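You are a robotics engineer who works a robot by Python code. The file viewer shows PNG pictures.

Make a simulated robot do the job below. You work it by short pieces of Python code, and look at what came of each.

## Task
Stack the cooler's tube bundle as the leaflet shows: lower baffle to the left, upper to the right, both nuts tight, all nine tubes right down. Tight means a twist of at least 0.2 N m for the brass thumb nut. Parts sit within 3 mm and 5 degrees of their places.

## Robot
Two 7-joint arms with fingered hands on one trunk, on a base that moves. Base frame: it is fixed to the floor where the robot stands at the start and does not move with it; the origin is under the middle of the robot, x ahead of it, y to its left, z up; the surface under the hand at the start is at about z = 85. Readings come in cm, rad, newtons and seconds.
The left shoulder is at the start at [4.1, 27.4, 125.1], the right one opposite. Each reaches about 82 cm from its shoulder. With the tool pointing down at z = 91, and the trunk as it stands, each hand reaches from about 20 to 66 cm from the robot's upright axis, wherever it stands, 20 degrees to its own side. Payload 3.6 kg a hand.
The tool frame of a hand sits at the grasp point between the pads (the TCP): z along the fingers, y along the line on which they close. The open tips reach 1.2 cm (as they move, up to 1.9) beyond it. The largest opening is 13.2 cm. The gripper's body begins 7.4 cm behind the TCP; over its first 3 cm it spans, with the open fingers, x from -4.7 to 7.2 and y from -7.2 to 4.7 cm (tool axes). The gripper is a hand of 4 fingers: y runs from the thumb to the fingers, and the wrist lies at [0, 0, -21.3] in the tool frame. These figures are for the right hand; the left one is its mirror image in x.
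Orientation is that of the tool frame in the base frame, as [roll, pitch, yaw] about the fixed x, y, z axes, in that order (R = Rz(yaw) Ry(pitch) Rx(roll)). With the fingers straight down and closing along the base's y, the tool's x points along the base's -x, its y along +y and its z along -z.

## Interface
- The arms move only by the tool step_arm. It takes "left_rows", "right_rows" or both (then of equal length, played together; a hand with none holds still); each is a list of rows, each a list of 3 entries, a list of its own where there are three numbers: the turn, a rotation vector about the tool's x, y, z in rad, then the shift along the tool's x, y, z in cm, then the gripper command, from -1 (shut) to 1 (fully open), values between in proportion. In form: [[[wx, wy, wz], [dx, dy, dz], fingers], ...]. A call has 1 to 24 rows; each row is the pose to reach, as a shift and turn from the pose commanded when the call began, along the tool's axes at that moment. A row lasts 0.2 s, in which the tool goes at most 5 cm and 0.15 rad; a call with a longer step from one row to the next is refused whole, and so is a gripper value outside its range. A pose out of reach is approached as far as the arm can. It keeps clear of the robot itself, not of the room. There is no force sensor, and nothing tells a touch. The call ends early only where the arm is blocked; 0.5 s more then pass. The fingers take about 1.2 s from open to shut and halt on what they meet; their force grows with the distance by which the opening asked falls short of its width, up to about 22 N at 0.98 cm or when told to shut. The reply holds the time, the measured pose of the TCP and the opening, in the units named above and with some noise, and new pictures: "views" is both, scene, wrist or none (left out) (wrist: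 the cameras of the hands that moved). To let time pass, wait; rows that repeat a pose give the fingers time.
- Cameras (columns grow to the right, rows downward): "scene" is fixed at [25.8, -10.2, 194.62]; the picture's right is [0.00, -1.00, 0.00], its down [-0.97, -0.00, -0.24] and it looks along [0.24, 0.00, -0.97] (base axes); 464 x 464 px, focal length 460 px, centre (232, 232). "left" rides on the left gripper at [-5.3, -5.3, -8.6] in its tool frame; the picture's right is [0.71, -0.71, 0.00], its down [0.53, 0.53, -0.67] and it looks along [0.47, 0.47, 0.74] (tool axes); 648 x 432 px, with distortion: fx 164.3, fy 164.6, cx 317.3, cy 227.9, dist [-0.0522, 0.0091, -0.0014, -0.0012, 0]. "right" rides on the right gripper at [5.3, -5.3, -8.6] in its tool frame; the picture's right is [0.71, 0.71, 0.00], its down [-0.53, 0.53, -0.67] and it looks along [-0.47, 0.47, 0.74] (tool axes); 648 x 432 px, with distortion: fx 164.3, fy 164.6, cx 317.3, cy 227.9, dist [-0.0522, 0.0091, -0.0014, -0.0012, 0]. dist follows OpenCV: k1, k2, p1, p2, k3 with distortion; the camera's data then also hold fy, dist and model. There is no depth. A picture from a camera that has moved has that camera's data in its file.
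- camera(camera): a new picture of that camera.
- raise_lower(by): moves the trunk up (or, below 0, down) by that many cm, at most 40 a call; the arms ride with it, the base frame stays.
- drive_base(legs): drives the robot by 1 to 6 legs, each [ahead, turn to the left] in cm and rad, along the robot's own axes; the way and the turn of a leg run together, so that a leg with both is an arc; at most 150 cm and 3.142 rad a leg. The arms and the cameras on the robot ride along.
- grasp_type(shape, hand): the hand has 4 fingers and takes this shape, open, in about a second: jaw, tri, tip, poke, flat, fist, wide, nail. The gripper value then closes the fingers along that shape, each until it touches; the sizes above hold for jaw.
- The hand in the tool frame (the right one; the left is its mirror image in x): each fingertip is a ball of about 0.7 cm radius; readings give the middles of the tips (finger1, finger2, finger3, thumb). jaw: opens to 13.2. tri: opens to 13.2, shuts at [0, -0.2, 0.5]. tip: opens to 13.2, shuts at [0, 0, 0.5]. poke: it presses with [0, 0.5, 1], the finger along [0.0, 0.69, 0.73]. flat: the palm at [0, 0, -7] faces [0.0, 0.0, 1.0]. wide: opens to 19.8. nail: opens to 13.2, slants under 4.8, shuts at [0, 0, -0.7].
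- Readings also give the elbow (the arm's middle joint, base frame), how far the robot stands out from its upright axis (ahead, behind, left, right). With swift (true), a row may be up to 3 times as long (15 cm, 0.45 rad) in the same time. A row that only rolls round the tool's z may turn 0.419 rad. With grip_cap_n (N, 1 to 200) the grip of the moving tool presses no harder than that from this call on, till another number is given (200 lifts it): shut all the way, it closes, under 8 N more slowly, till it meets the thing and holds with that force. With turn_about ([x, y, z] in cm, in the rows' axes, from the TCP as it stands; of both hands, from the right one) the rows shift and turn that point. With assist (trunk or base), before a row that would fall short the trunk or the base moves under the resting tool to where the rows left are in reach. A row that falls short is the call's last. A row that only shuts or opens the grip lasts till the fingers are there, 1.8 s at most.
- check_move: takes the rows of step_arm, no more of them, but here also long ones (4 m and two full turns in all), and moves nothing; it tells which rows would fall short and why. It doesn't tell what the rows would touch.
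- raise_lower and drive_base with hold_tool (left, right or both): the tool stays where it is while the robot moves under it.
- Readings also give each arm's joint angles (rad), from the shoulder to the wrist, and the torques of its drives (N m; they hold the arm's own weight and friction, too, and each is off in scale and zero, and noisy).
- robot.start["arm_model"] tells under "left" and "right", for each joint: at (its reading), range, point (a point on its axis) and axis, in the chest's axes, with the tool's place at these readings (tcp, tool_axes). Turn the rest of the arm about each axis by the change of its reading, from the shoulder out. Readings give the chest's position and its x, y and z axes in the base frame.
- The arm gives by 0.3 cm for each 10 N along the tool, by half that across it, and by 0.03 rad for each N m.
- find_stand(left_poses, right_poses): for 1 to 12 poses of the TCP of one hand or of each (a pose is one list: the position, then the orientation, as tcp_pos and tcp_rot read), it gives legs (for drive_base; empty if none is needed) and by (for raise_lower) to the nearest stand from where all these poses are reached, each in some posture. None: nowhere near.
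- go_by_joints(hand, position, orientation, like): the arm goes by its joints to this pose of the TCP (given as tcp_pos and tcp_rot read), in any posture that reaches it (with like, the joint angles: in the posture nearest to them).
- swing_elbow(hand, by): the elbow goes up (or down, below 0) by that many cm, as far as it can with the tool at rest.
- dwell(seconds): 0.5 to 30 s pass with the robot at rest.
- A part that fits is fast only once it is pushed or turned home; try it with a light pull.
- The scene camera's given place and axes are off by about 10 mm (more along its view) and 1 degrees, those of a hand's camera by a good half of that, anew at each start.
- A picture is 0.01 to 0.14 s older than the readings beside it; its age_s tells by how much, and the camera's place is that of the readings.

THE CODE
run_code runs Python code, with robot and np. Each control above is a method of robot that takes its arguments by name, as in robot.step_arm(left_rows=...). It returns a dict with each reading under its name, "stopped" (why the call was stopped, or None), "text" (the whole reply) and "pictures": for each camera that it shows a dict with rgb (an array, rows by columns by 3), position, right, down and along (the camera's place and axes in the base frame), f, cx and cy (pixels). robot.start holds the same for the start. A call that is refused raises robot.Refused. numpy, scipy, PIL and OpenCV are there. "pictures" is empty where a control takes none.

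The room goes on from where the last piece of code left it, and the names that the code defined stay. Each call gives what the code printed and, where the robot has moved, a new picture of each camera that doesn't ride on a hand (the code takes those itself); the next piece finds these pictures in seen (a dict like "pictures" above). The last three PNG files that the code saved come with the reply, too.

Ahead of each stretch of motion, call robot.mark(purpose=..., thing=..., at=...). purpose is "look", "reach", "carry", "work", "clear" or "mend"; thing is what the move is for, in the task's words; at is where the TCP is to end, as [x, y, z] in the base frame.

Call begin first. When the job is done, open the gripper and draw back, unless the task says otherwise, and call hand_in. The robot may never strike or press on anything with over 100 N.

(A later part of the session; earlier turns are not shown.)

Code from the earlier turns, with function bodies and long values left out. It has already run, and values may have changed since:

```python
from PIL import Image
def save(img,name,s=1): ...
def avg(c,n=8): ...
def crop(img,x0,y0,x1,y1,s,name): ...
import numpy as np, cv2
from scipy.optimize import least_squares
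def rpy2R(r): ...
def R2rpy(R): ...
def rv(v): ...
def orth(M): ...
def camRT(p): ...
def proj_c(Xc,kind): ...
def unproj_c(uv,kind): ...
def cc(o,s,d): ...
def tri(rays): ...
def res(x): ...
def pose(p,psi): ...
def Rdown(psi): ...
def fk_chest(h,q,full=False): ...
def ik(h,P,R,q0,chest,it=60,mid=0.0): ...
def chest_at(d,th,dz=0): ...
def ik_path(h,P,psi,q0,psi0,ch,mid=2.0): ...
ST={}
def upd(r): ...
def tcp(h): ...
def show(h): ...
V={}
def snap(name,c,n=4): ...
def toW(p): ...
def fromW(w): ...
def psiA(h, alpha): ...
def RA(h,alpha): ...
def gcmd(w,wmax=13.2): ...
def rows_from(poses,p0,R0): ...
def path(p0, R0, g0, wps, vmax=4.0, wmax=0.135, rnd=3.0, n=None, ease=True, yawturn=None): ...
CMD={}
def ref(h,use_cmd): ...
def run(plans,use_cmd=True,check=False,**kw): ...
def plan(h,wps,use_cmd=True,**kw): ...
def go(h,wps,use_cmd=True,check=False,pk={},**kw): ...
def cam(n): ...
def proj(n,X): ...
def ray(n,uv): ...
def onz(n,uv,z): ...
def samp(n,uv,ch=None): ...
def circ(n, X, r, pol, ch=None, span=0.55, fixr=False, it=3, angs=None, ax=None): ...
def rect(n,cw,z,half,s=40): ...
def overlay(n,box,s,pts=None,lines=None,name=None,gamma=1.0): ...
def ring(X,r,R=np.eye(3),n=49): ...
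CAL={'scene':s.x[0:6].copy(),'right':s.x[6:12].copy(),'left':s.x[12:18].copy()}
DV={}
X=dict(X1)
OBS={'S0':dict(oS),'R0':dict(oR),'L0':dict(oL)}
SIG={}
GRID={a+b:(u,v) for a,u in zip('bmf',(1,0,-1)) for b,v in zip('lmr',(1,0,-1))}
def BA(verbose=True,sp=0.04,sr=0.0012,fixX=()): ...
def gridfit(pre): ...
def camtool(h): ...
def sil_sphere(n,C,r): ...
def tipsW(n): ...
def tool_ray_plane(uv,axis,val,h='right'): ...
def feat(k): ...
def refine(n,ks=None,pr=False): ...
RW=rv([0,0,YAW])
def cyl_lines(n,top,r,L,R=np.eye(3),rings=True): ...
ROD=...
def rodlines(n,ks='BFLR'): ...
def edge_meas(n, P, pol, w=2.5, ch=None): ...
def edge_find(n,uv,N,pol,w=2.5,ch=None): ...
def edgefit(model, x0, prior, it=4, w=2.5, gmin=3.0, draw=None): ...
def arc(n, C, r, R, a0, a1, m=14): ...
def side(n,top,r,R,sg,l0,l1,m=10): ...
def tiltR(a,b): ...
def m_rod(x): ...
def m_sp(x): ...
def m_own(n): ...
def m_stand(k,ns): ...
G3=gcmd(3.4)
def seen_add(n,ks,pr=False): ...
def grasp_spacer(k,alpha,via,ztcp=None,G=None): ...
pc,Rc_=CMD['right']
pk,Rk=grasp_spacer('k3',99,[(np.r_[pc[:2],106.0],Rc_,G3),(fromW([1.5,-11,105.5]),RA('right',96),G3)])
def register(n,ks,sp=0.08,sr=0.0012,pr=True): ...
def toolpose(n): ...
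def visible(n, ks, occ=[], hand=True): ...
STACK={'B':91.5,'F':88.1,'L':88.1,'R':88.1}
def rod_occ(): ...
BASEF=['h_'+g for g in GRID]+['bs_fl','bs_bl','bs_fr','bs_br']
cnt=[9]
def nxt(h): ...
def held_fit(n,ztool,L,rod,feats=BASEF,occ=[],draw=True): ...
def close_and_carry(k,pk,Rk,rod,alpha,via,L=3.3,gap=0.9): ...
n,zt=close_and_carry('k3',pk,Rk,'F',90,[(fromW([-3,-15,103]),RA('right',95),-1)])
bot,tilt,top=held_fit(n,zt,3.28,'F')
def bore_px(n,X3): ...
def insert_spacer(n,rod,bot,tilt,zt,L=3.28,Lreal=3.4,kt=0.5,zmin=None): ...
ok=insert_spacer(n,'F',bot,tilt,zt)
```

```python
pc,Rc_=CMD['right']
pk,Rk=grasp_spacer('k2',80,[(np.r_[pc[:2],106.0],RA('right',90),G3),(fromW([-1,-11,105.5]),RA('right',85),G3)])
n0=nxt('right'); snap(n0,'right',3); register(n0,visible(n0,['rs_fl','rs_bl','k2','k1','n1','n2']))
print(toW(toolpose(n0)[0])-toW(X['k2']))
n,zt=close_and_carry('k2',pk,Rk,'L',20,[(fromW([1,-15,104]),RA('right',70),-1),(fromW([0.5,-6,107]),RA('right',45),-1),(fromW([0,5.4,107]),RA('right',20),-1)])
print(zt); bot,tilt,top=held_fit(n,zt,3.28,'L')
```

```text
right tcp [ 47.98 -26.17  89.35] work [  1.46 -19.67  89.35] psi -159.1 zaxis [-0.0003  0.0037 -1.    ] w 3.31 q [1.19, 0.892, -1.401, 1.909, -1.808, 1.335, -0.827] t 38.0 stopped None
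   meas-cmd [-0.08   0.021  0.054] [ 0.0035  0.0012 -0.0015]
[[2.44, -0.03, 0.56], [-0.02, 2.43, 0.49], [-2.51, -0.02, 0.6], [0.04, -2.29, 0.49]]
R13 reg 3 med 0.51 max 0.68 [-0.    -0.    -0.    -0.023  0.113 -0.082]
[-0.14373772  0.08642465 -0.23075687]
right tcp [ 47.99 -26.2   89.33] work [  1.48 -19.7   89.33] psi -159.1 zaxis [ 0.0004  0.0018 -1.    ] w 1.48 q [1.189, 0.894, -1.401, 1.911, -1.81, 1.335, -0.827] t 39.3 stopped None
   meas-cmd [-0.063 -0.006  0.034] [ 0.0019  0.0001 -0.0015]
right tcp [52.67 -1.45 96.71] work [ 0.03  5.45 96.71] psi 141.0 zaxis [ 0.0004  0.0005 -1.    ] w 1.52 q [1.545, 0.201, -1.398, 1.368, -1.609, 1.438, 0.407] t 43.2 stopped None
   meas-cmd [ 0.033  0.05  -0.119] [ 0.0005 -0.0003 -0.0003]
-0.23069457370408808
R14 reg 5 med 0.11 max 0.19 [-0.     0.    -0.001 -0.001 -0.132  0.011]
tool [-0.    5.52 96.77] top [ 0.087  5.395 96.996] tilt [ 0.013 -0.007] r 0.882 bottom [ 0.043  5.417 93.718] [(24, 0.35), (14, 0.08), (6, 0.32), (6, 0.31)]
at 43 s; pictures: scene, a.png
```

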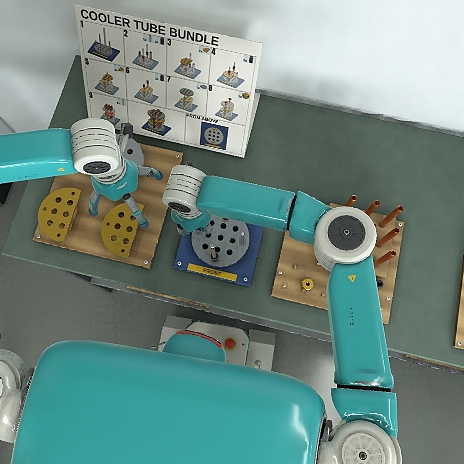

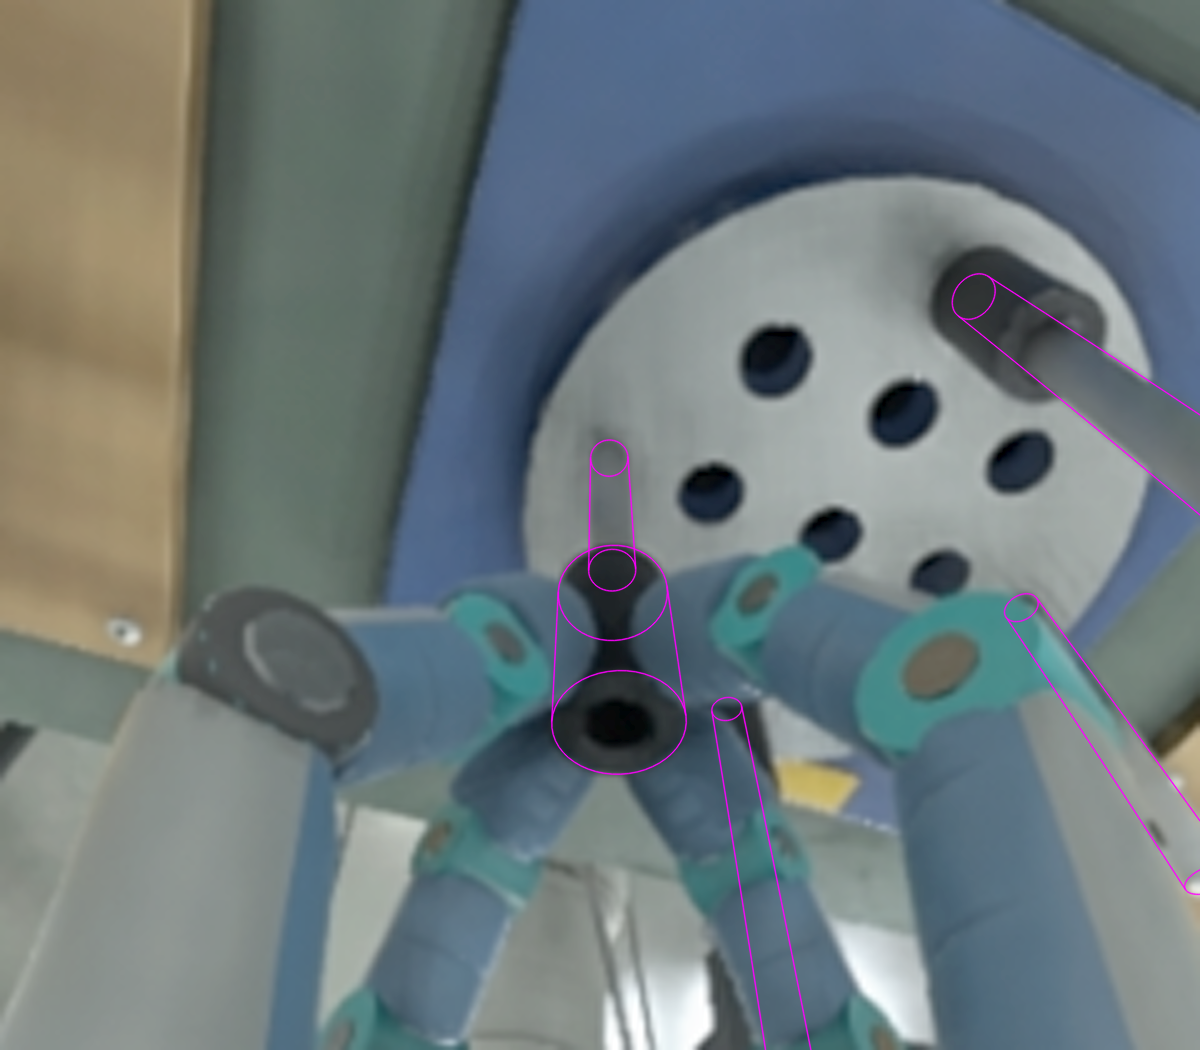

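```python
ok=insert_spacer(n,'L',bot,tilt,zt); print(ok)
if ok:
    Image.open('b.png').save('c.png')
    pc,Rc_=CMD['right']
    pk,Rk=grasp_spacer('sil',80,[(np.r_[pc[:2],105.5],RA('right',20),G3),(fromW([6,-6,106.5]),RA('right',50),G3),(fromW([11.5,-17,104]),RA('right',78),G3)],ztcp=X['sil'][2]-0.6)
    n0=nxt('right'); snap(n0,'right',3); register(n0,visible(n0,['rs_fl','rs_bl','sil','k1','n1','n2','bs_br']))
    print(toW(toolpose(n0)[0])-toW(X['sil']))
    overlay(n0,(220,100,420,300),5,lines=cyl_lines(n0,X['sil'],0.87,7.2),gamma=0.7,name='a.png');
```

```text
right tcp [52.6  -1.45 94.29] work [-0.04  5.43 94.29] psi 140.9 zaxis [ 0.0069 -0.0089 -0.9999] w 1.52 q [1.513, 0.182, -1.435, 1.354, -1.646, 1.405, 0.41] t 44.9 stopped None
   meas-cmd [ 0.028  0.04  -0.081] [-0.0035 -0.0021 -0.0013]
slip px [0 0] corr 0.96
right tcp [52.59 -1.56 91.45] work [-0.02  5.32 91.45] psi 140.9 zaxis [ 0.0063 -0.0097 -0.9999] w 1.53 q [1.47, 0.154, -1.471, 1.314, -1.679, 1.363, 0.396] t 46.0 stopped None
   meas-cmd [ 0.045 -0.07   0.081] [-0.0044 -0.0017 -0.0014]
right tcp [52.58 -1.58 91.46] work [-0.02  5.3  91.46] psi 140.8 zaxis [ 0.0069 -0.009  -0.9999] w 3.29 q [1.47, 0.155, -1.471, 1.316, -1.681, 1.363, 0.398] t 47.2 stopped None
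   meas-cmd [ 0.04  -0.091  0.091] [-0.0035 -0.0021 -0.0033]
True
right tcp [ 58.82 -28.27  92.88] work [ 12.49 -19.09  92.88] psi -159.1 zaxis [ 0.0013 -0.0034 -1.    ] w 3.36 q [1.295, 0.75, -1.349, 1.435, -1.667, 1.384, -1.161] t 51.1 stopped None
   meas-cmd [ 0.021 -0.1   -0.029] [-0.0029 -0.0021 -0.0015]
[[2.29, 0.01, 0.45], [0.1, 2.34, 0.4], [-2.43, -0.02, 0.51], [-0.01, -2.29, 0.47]]
R17 reg 4 med 0.15 max 0.38 [-0.    -0.    -0.001 -0.1   -0.089  0.001]
[-0.10487837  0.01810727 -0.62724997]
at 51 s; pictures: scene, b.png, c.png, a.png
```

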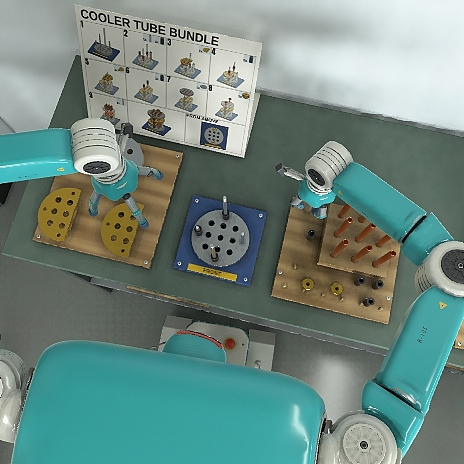

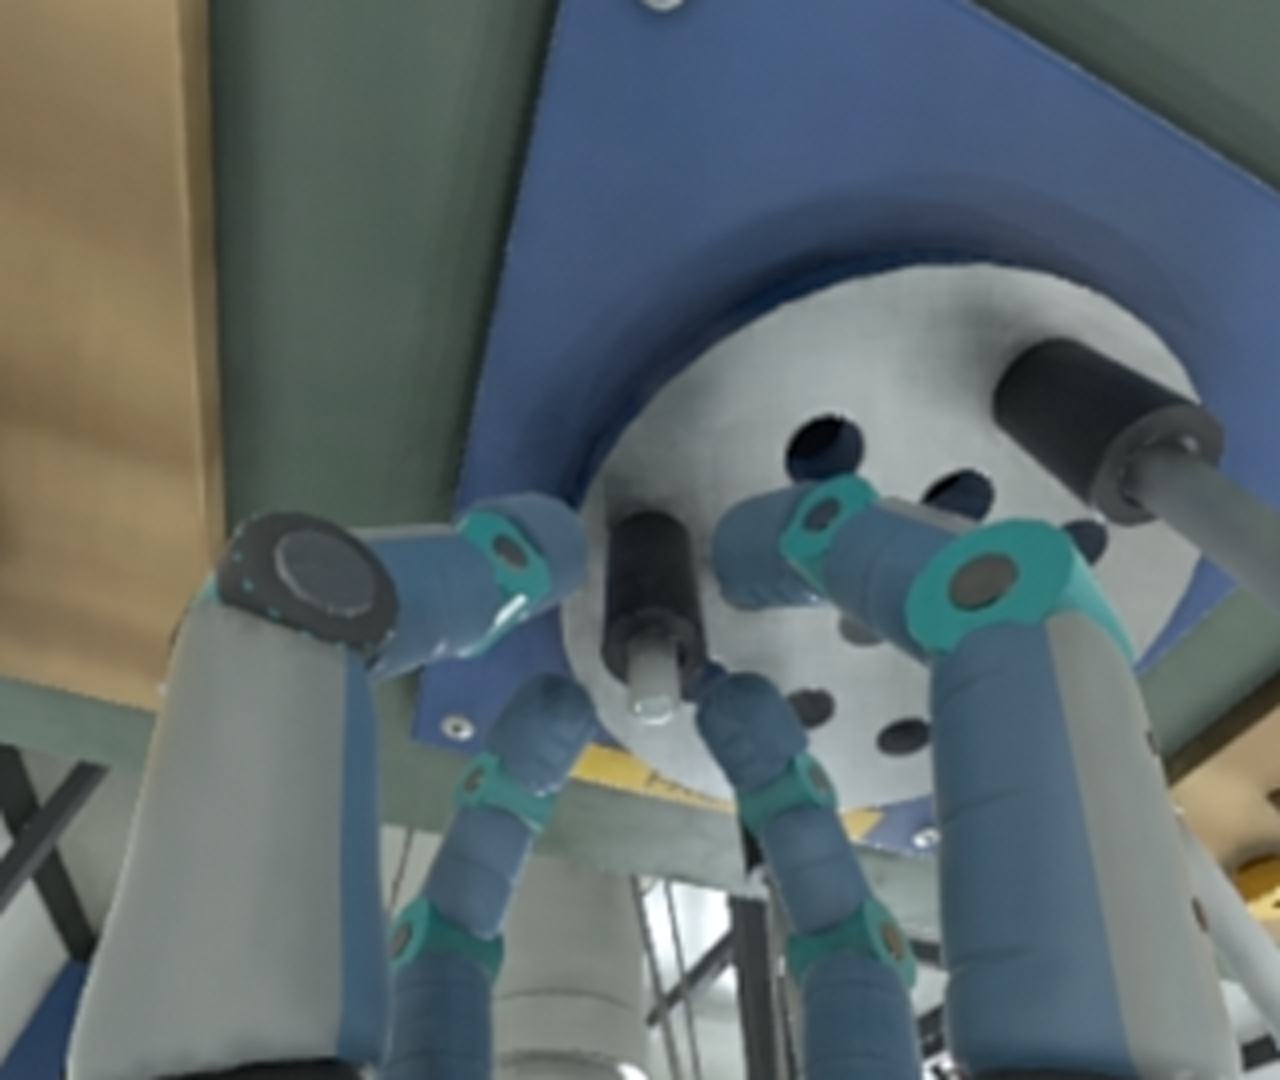

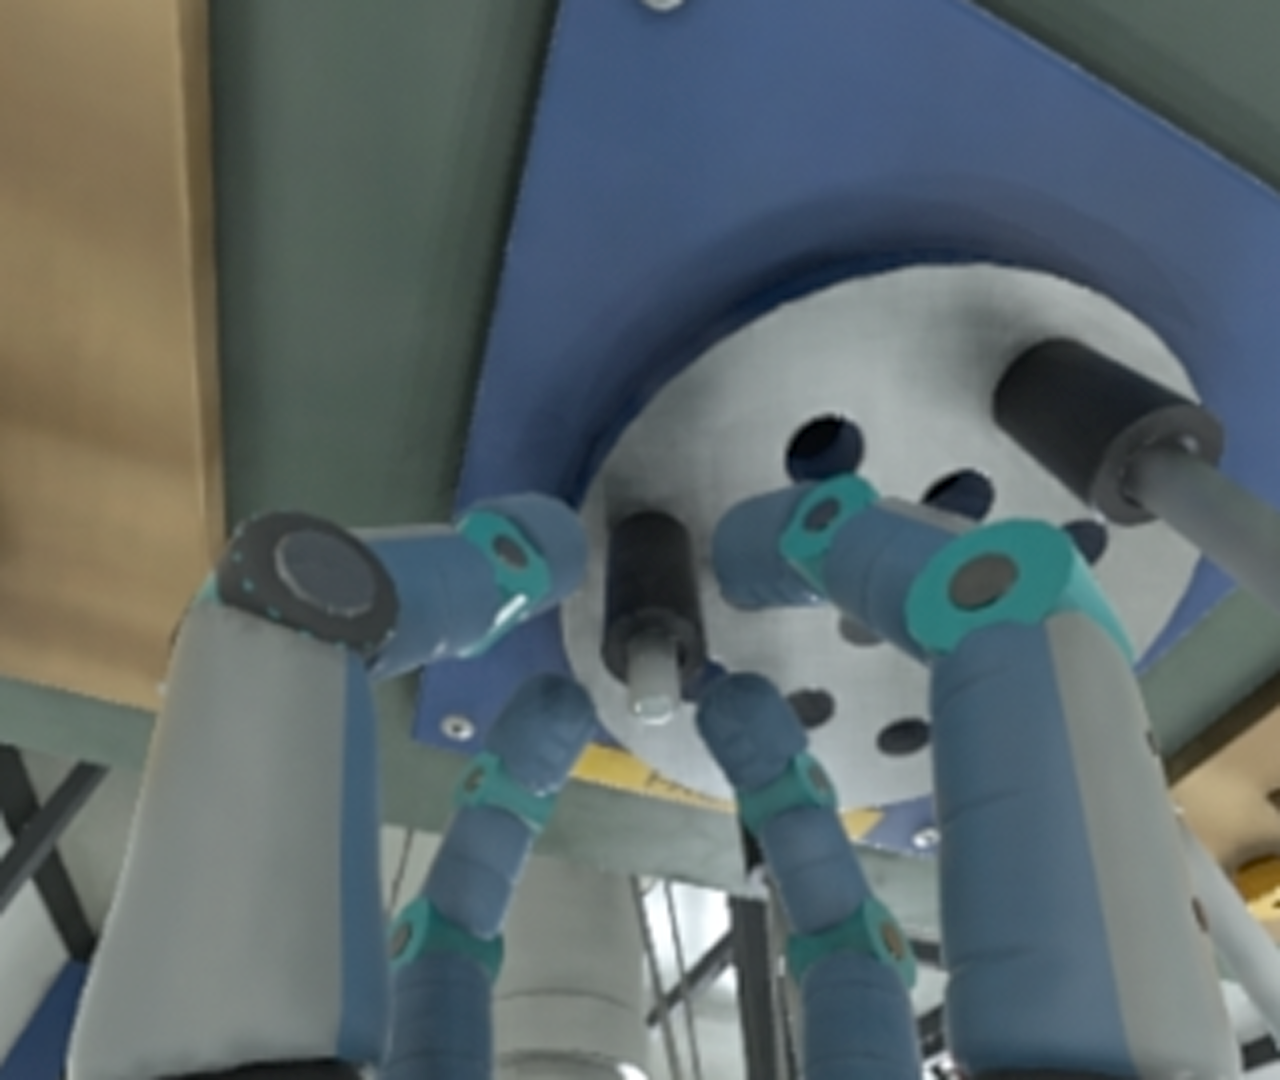

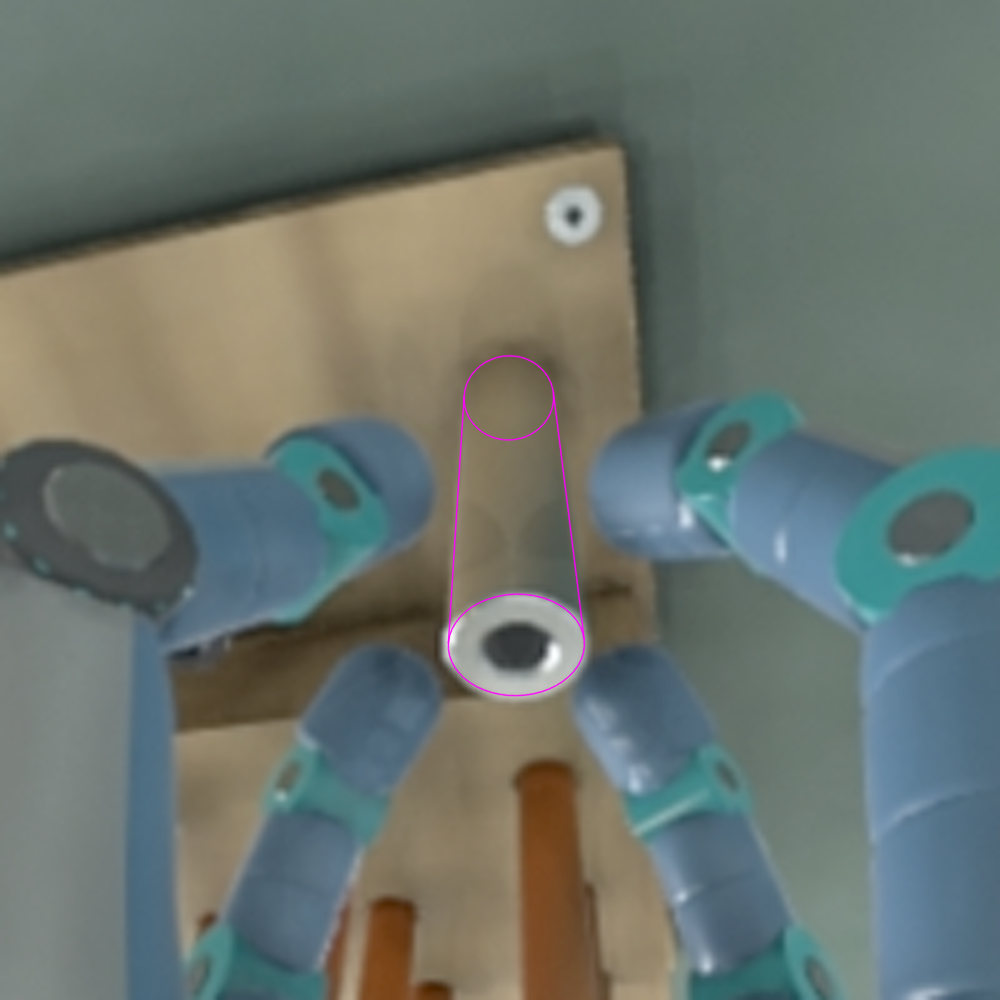

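```python
n,zt=close_and_carry('sil',pk,Rk,'R',90,[(fromW([8,-14.5,104]),RA('right',84),-1)],L=7.2)
print(zt); bot,tilt,top=held_fit(n,zt,7.1,'R',draw=False)
nl=nxt('left'); snap(nl,'left',5)
LF=['p_ml','p_mm','p_mr','p_fl','p_fm','p_fr','p_f','a_b','a_bl','a_bm','a_l','a_ml','a_mm','a_fl','a_fm','a_f','bs_bl','bs_br','bs_fl','h_bl','n1']
register(nl,LF)
Rs=tiltR(*tilt); ls=lambda v:cyl_lines(v,fromW(top),0.88,7.1,Rs)+rodlines(v,'R')
Image.fromarray(np.hstack([overlay(n,(290,130,360,250),9,lines=ls(n)),overlay(n,(290,130,360,250),9)])).save('a.png')
Image.fromarray(np.vstack([overlay(nl,(440,125,620,215),7,lines=ls(nl)),overlay(nl,(440,125,620,215),7)])).save('b.png')
```

```text
right tcp [ 58.81 -28.27  92.91] work [ 12.48 -19.09  92.91] psi -159.2 zaxis [ 0.0006 -0.0015 -1.    ] w 1.32 q [1.295, 0.75, -1.349, 1.436, -1.665, 1.384, -1.159] t 52.4 stopped None
   meas-cmd [ 0.011 -0.102  0.001] [-0.0013 -0.0009 -0.0035]
right tcp [ 49.89 -11.94 104.08] work [ -0.13  -5.4  104.08] psi -149.0 zaxis [-0.0044  0.0015 -1.    ] w 1.0 q [1.531, 0.576, -1.265, 1.773, -1.534, 1.566, -0.784] t 55.0 stopped None
   meas-cmd [-0.127 -0.001  0.037] [ 0.0004  0.0047 -0.0001]
-0.6268986455541987
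R18 reg 11 med 0.05 max 0.14 [-0.    -0.    -0.     0.038 -0.031 -0.005]
tool [ -0.19  -5.28 104.04] top [ -0.025  -5.326 104.672] tilt [ 0.028 -0.029] r 0.914 bottom [-0.221 -5.117 97.575] [(24, 0.49), (6, 0.83), (6, 0.53), (6, 0.34)]
L19 reg 21 med 0.08 max 1.50 [-0.     0.001 -0.    -0.017 -0.002 -0.083]
at 55 s; pictures: scene, a.png, b.png
```

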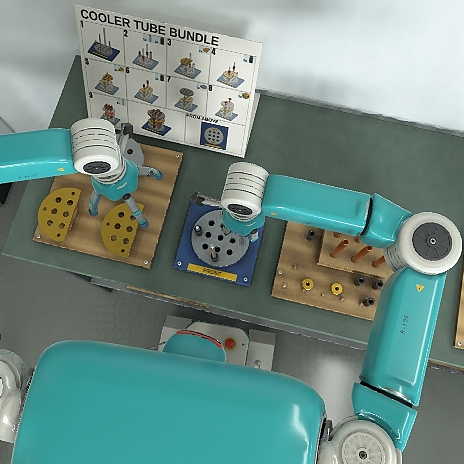

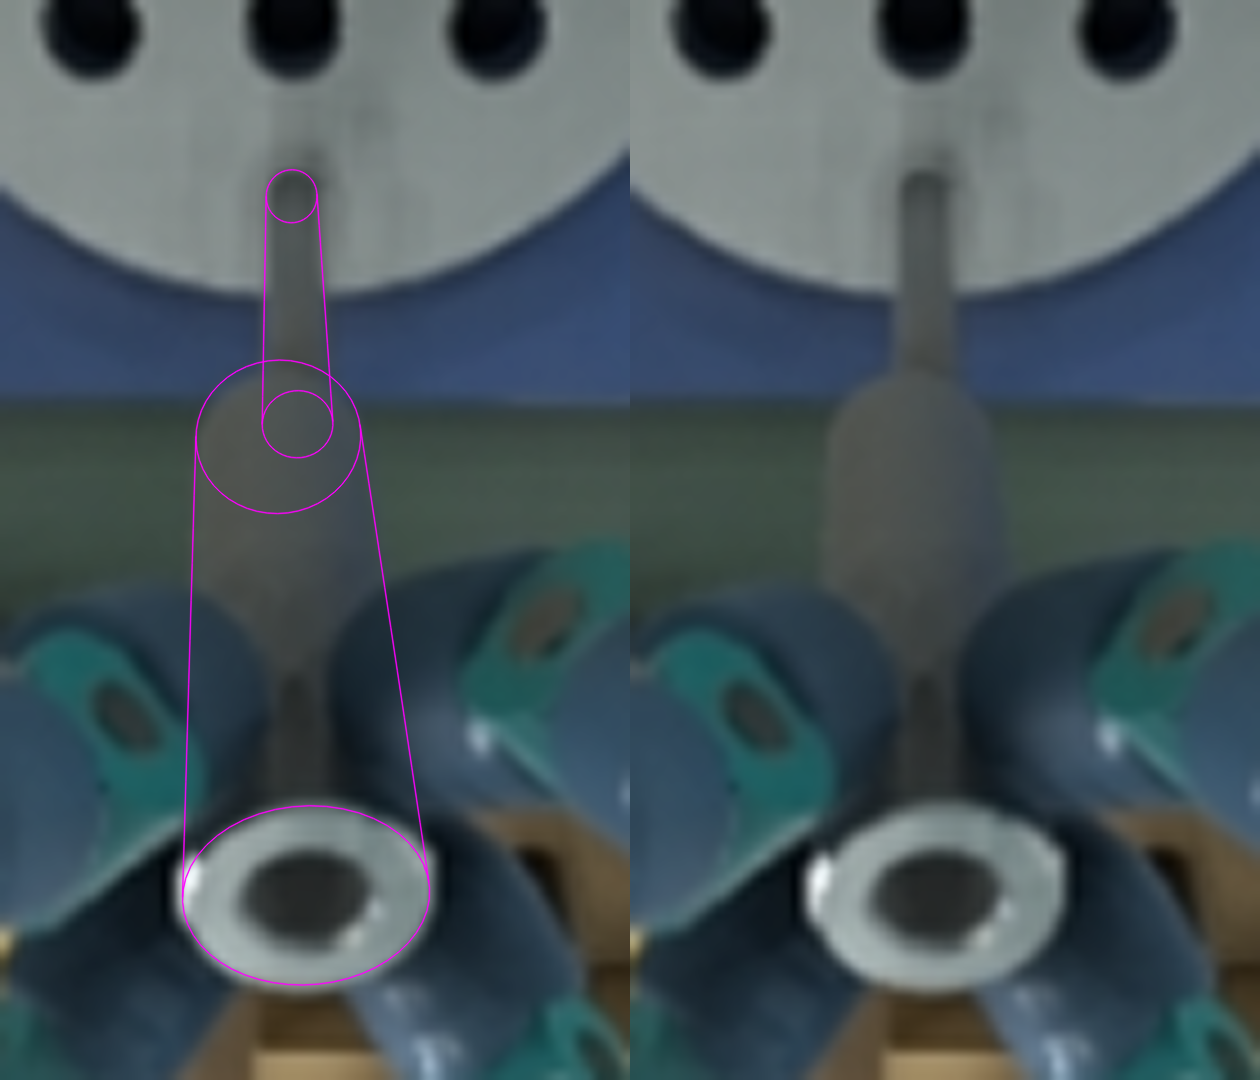

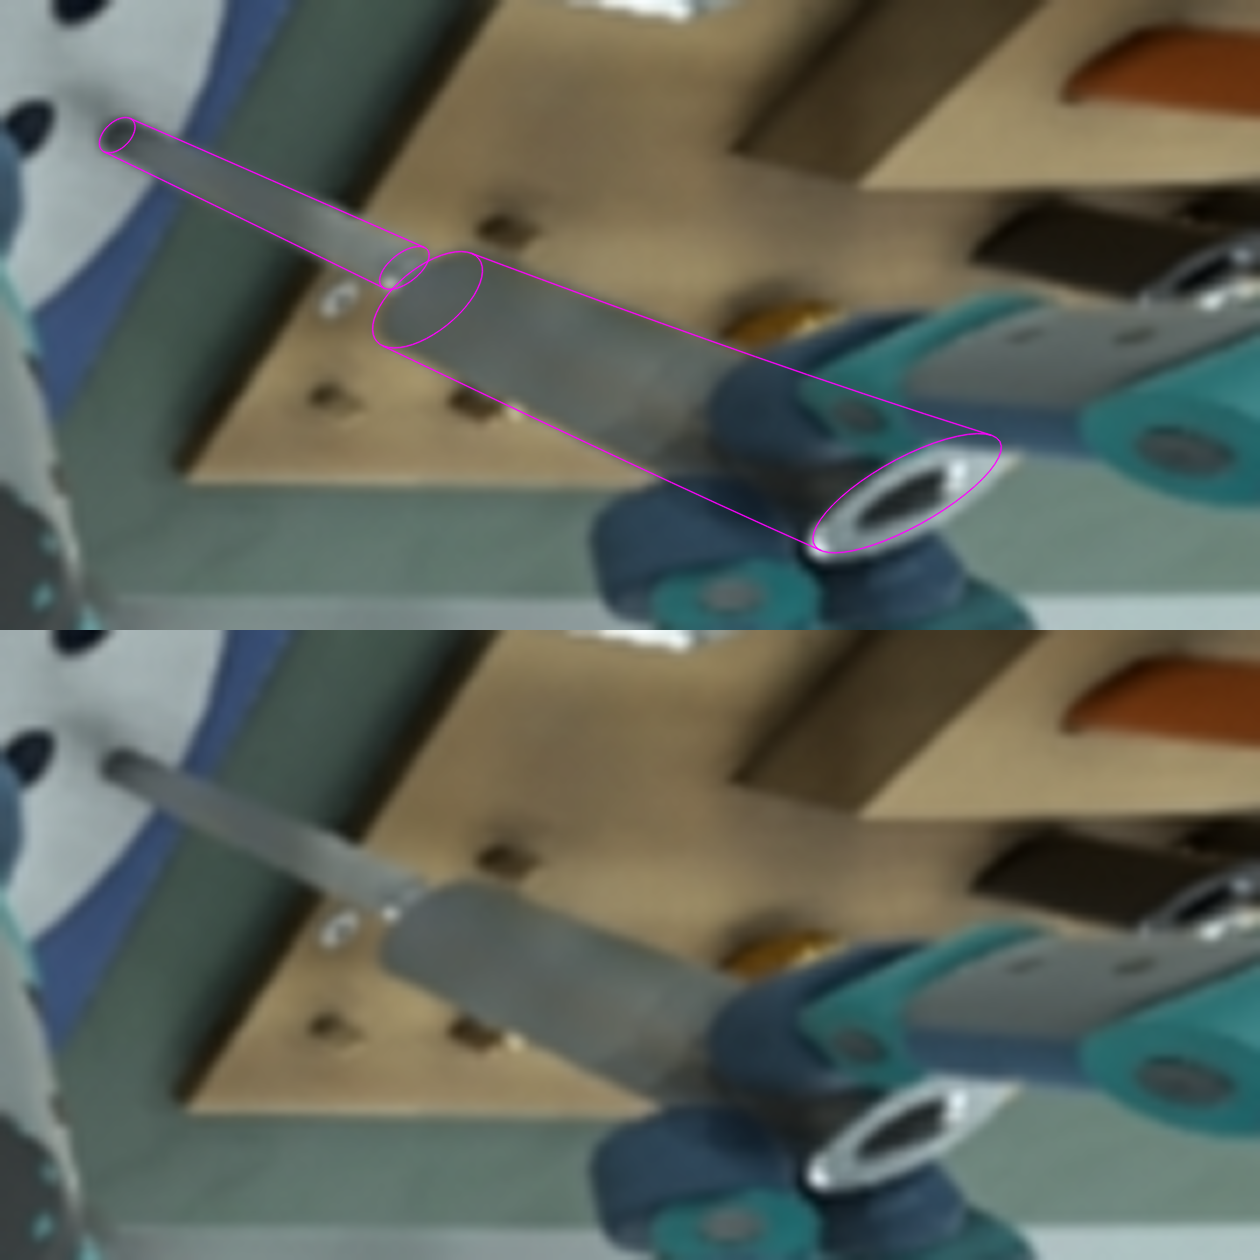

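```python
RB=(1.5,0,-1.5); RG=(3,-3,0)
def m_sil(x):
    top=fromW(x[:3]); R=tiltR(x[3],x[4]); r=x[5]; bot=top-R[:,2]*x[6]
    return [(n,arc(n,top,x[7],R,0,345,24),top,1,None),(n,arc(n,top,r+0.03,R,-60,60,10),top,-1,None),(n,arc(n,top,r+0.03,R,120,240,10),top,-1,None),
      (n,arc(n,bot,r,R,-58,-32,5),bot,-1,RB),(n,arc(n,bot,r,R,32,58,5),bot,-1,RB),(n,*side(n,top,r,R,1,4.2,6.8),0,RG),(n,*side(n,top,r,R,-1,4.2,6.8),0,RG),
      (nl,arc(nl,bot,r,R,-80,-40,5),bot,1,RB),(nl,arc(nl,bot,r,R,40,80,5),bot,1,RB),(nl,*side(nl,top,r,R,1,3.2,6.8),1,RB),(nl,*side(nl,top,r,R,-1,3.2,6.8),1,RB)]
for Lp,sL in((7.1,0.005),(7.1,0.3)):
    x,sd,info=edgefit(m_sil,np.r_[top,0.02,-0.01,0.87,Lp,0.45],[.2,.2,.02,.05,.05,.03,sL,.05],w=2,gmin=1.5); print(x.round(3),sd.round(3),[i[1:] for i in info])
    Rs=tiltR(x[3],x[4]); print('bottom',toW(fromW(x[:3])-Rs[:,2]*x[6]).round(3))
ls=lambda v:cyl_lines(v,fromW(x[:3]),x[5],x[6],Rs)+rodlines(v,'R')
overlay(n,(290,130,360,250),8,lines=ls(n),name='a.png'); overlay(nl,(440,125,620,215),7,lines=ls(nl),name='b.png');
```

```text
[ -0.024  -5.313 104.688   0.024  -0.013   0.878   7.1     0.462] [0.007 0.02  0.02  0.002 0.003 0.005 0.005 0.008] [(24, 0.48), (10, 0.62), (10, 0.17), (5, 0.54), (5, 0.25), (10, 0.54), (10, 0.4), (5, 0.15), (5, 0.4), (10, 0.21), (10, 0.27)]
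bottom [-0.196 -5.221 97.591]
[ -0.025  -5.321 104.679   0.023  -0.016   0.881   7.059   0.463] [0.007 0.019 0.019 0.002 0.004 0.005 0.041 0.008] [(24, 0.48), (10, 0.63), (10, 0.18), (5, 0.72), (5, 0.25), (10, 0.54), (10, 0.48), (5, 0.17), (5, 0.4), (10, 0.21), (10, 0.3)]
bottom [-0.19  -5.208 97.622]
at 55 s; pictures: a.png, b.png
```

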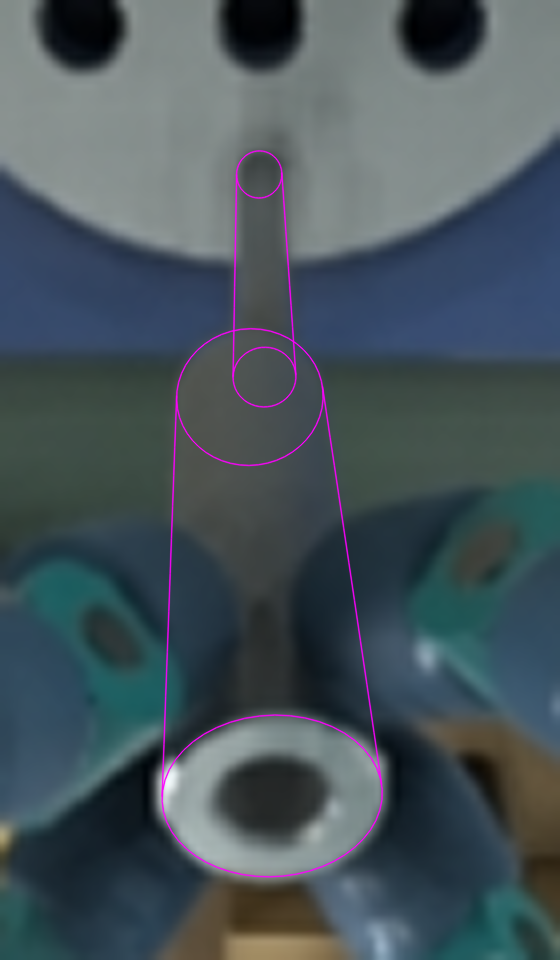

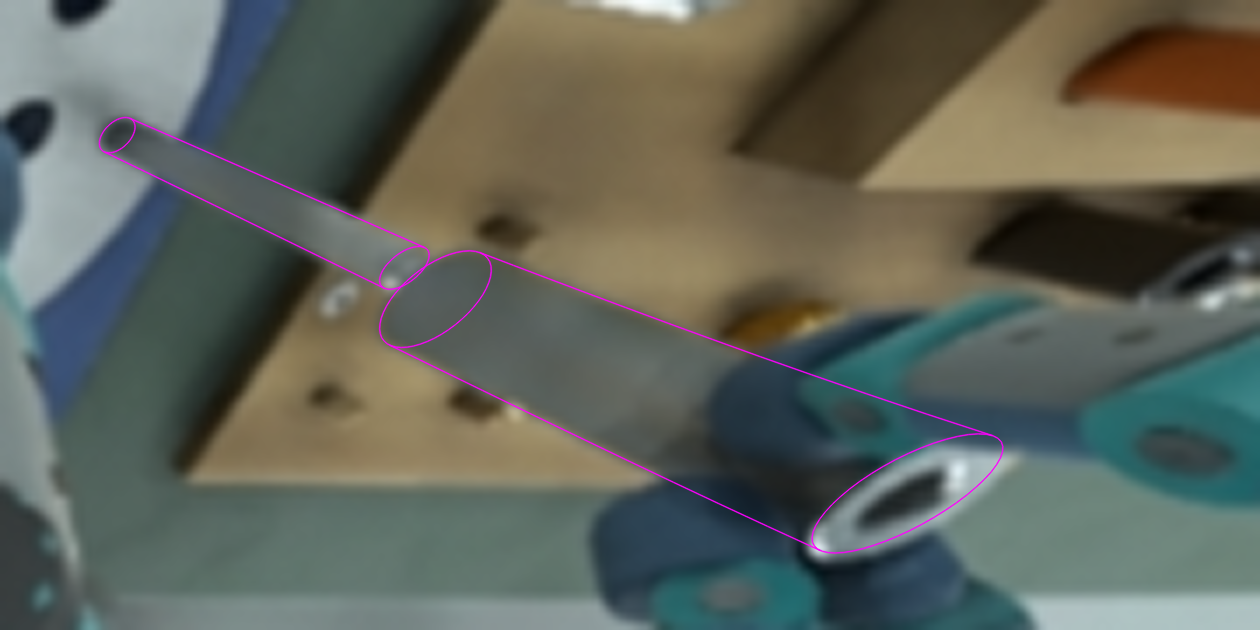

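```python
ok=insert_spacer(n,'R',np.array([-0.19,-5.24,97.58]),np.array([0.023,-0.011]),zt,L=7.1,Lreal=7.25,kt=0.9); print(ok,STACK)
```

```text
right tcp [ 49.81 -11.97 101.4 ] work [ -0.2   -5.45 101.4 ] psi -149.0 zaxis [ 0.0127 -0.0152 -0.9998] w 1.01 q [1.497, 0.56, -1.309, 1.778, -1.599, 1.534, -0.77] t 56.5 stopped None
   meas-cmd [-0.254  0.046 -0.032] [-0.0018  0.0047 -0.0001]
slip px [0 0] corr 0.99
right tcp [ 49.98 -12.03  94.7 ] work [-0.02 -5.47 94.7 ] psi -148.9 zaxis [ 0.0118 -0.0157 -0.9998] w 1.01 q [1.4, 0.515, -1.396, 1.74, -1.719, 1.445, -0.778] t 57.8 stopped None
   meas-cmd [-0.074  0.029 -0.123] [-0.0025  0.0054  0.0019]
right tcp [ 49.99 -11.99  94.79] work [-0.02 -5.43 94.79] psi -149.0 zaxis [ 0.0132 -0.0161 -0.9998] w 3.44 q [1.401, 0.517, -1.395, 1.742, -1.719, 1.447, -0.777] t 59.0 stopped None
   meas-cmd [-0.074  0.07  -0.033] [-0.0025  0.004  -0.0001]
True {'B': 91.5, 'F': 91.5, 'L': 91.5, 'R': 95.35}
at 59 s; pictures: scene, b.png
```

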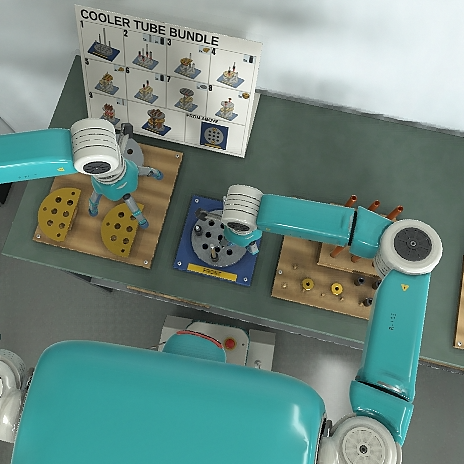

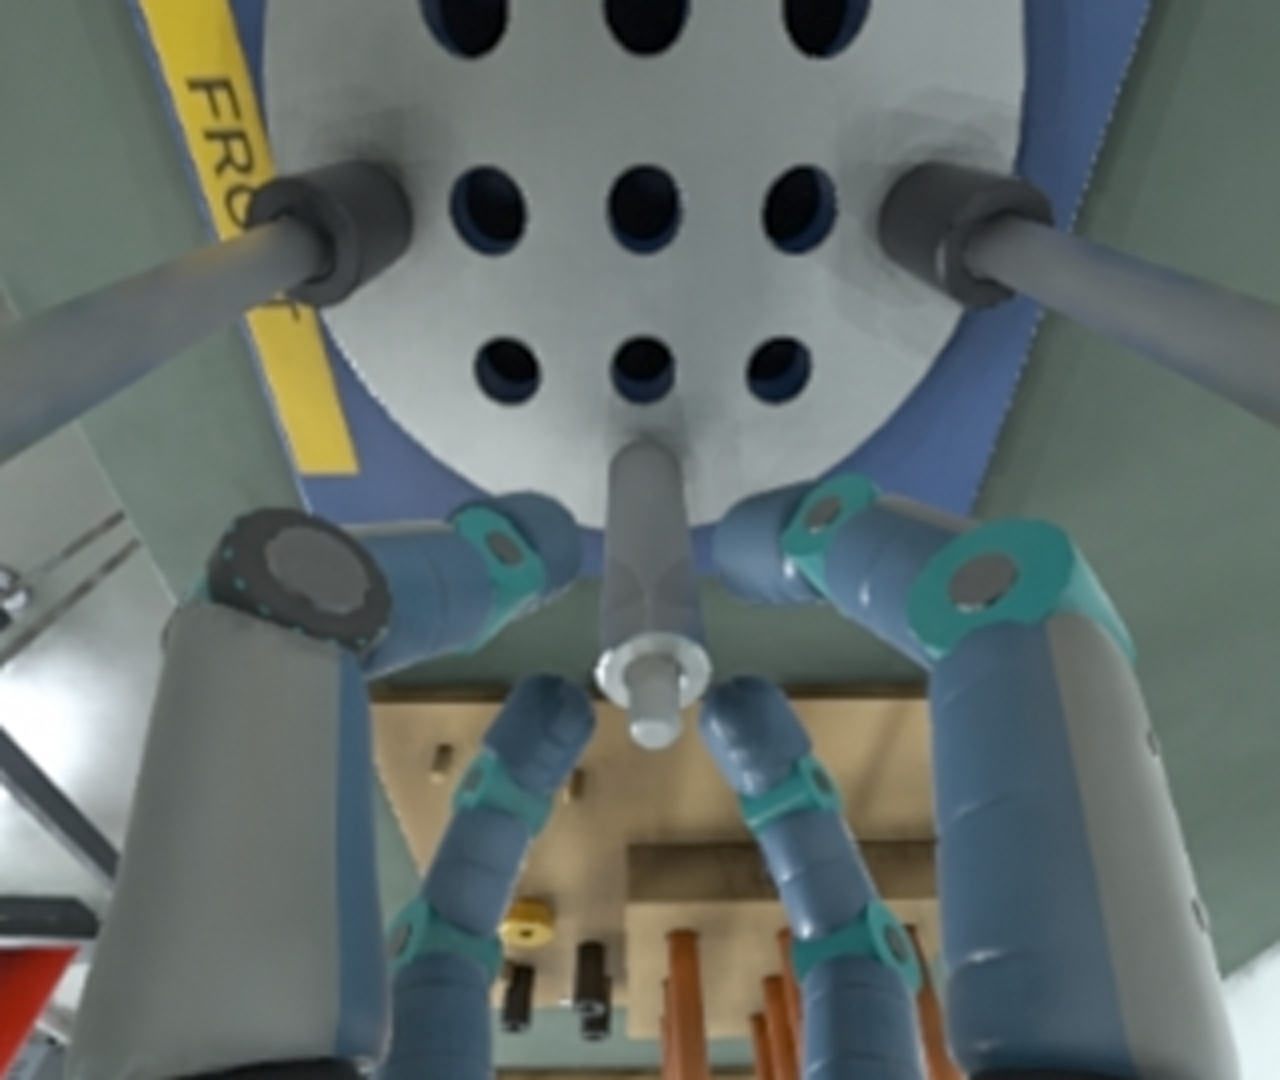

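```python
print([k for k in V])
SD=BA(verbose=False); print({k:v.round(4) for k,v in CAL.items()})
for pre in('h_','p_','a_','b_'): c,p_,a_=gridfit(pre); print(pre,toW(c).round(3),round(p_,4),round(a_,3))
ca=gridfit('a_')[0]; cp=gridfit('p_')[0]
YB=(1,0,-1)
def m_baf(x):
    out=[]; c=ca
    for v,(a0,a1) in(('L4',(0,100)),('L2',(60,170))):
        a=np.radians(np.linspace(a0,a1,30)); out.append((v,c+np.c_[np.cos(a),np.sin(a),0*a]*x[0]@RW.T,c,0,(1,1,-2)))
        out.append((v,c+np.c_[np.linspace(-6,6,30),np.full(30,-x[1]),np.zeros(30)]@RW.T,c,0,(1,1,-2)))
    return out
x,sd,info=edgefit(m_baf,[7,1.3],[.3,.3]); print(x,info)
def baf_outline(c,R,r=7.0,e=1.3,m=60):
    a0=np.arcsin(e/r); a=np.linspace(-a0,np.pi+a0,m); P=np.c_[np.cos(a),np.sin(a),0*a]*r
    P=np.vstack([P,np.linspace(P[-1],P[0],20)]); return c+P@R.T
overlay('L4',(230,100,340,215),8,lines=[baf_outline(ca,RW,*x)],name='a.png')
overlay('R16',(0,0,330,300),4,name='b.png',gamma=0.8)
overlay('L2',(180,0,320,140),7,lines=[baf_outline(ca,RW,*x)],name='c.png');
```

```text
['S0', 'R0', 'L0', 'L1', 'R1', 'S1', 'L2', 'L3', 'R2', 'L3b', 'S2', 'R3', 'L4', 'R4', 'R5', 'L5', 'R6', 'L6', 'R7', 'L7', 'R8', 'R9', 'R10', 'R11', 'R12', 'R13', 'R14', 'R15', 'R16', 'R17', 'R18', 'L19', 'R20', 'R21']
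{'scene': array([ 0.0136, -0.0062,  0.0079,  0.0259,  1.1171, -1.559 ]), 'right': array([ 0.0106, -0.0099, -0.0042, -0.1948,  0.244 ,  0.4811]), 'left': array([-0.0002,  0.0038, -0.0019,  0.2367, -0.2261,  0.0401])}
h_ [ 0.012  0.041 88.112] 2.998 -13.918
p_ [12.489 30.029 90.53 ] 3.002 -13.959
a_ [-3.513 21.515 89.785] 3.0005 -13.868
b_ [-3.533 37.546 89.785] 3.0 -14.263
[6.78232655 1.60208088] [('L4', 30, 0.24), ('L4', 30, 0.25), ('L2', 27, 0.32), ('L2', 30, 0.28)]
at 59 s; pictures: a.png, b.png, c.png
```

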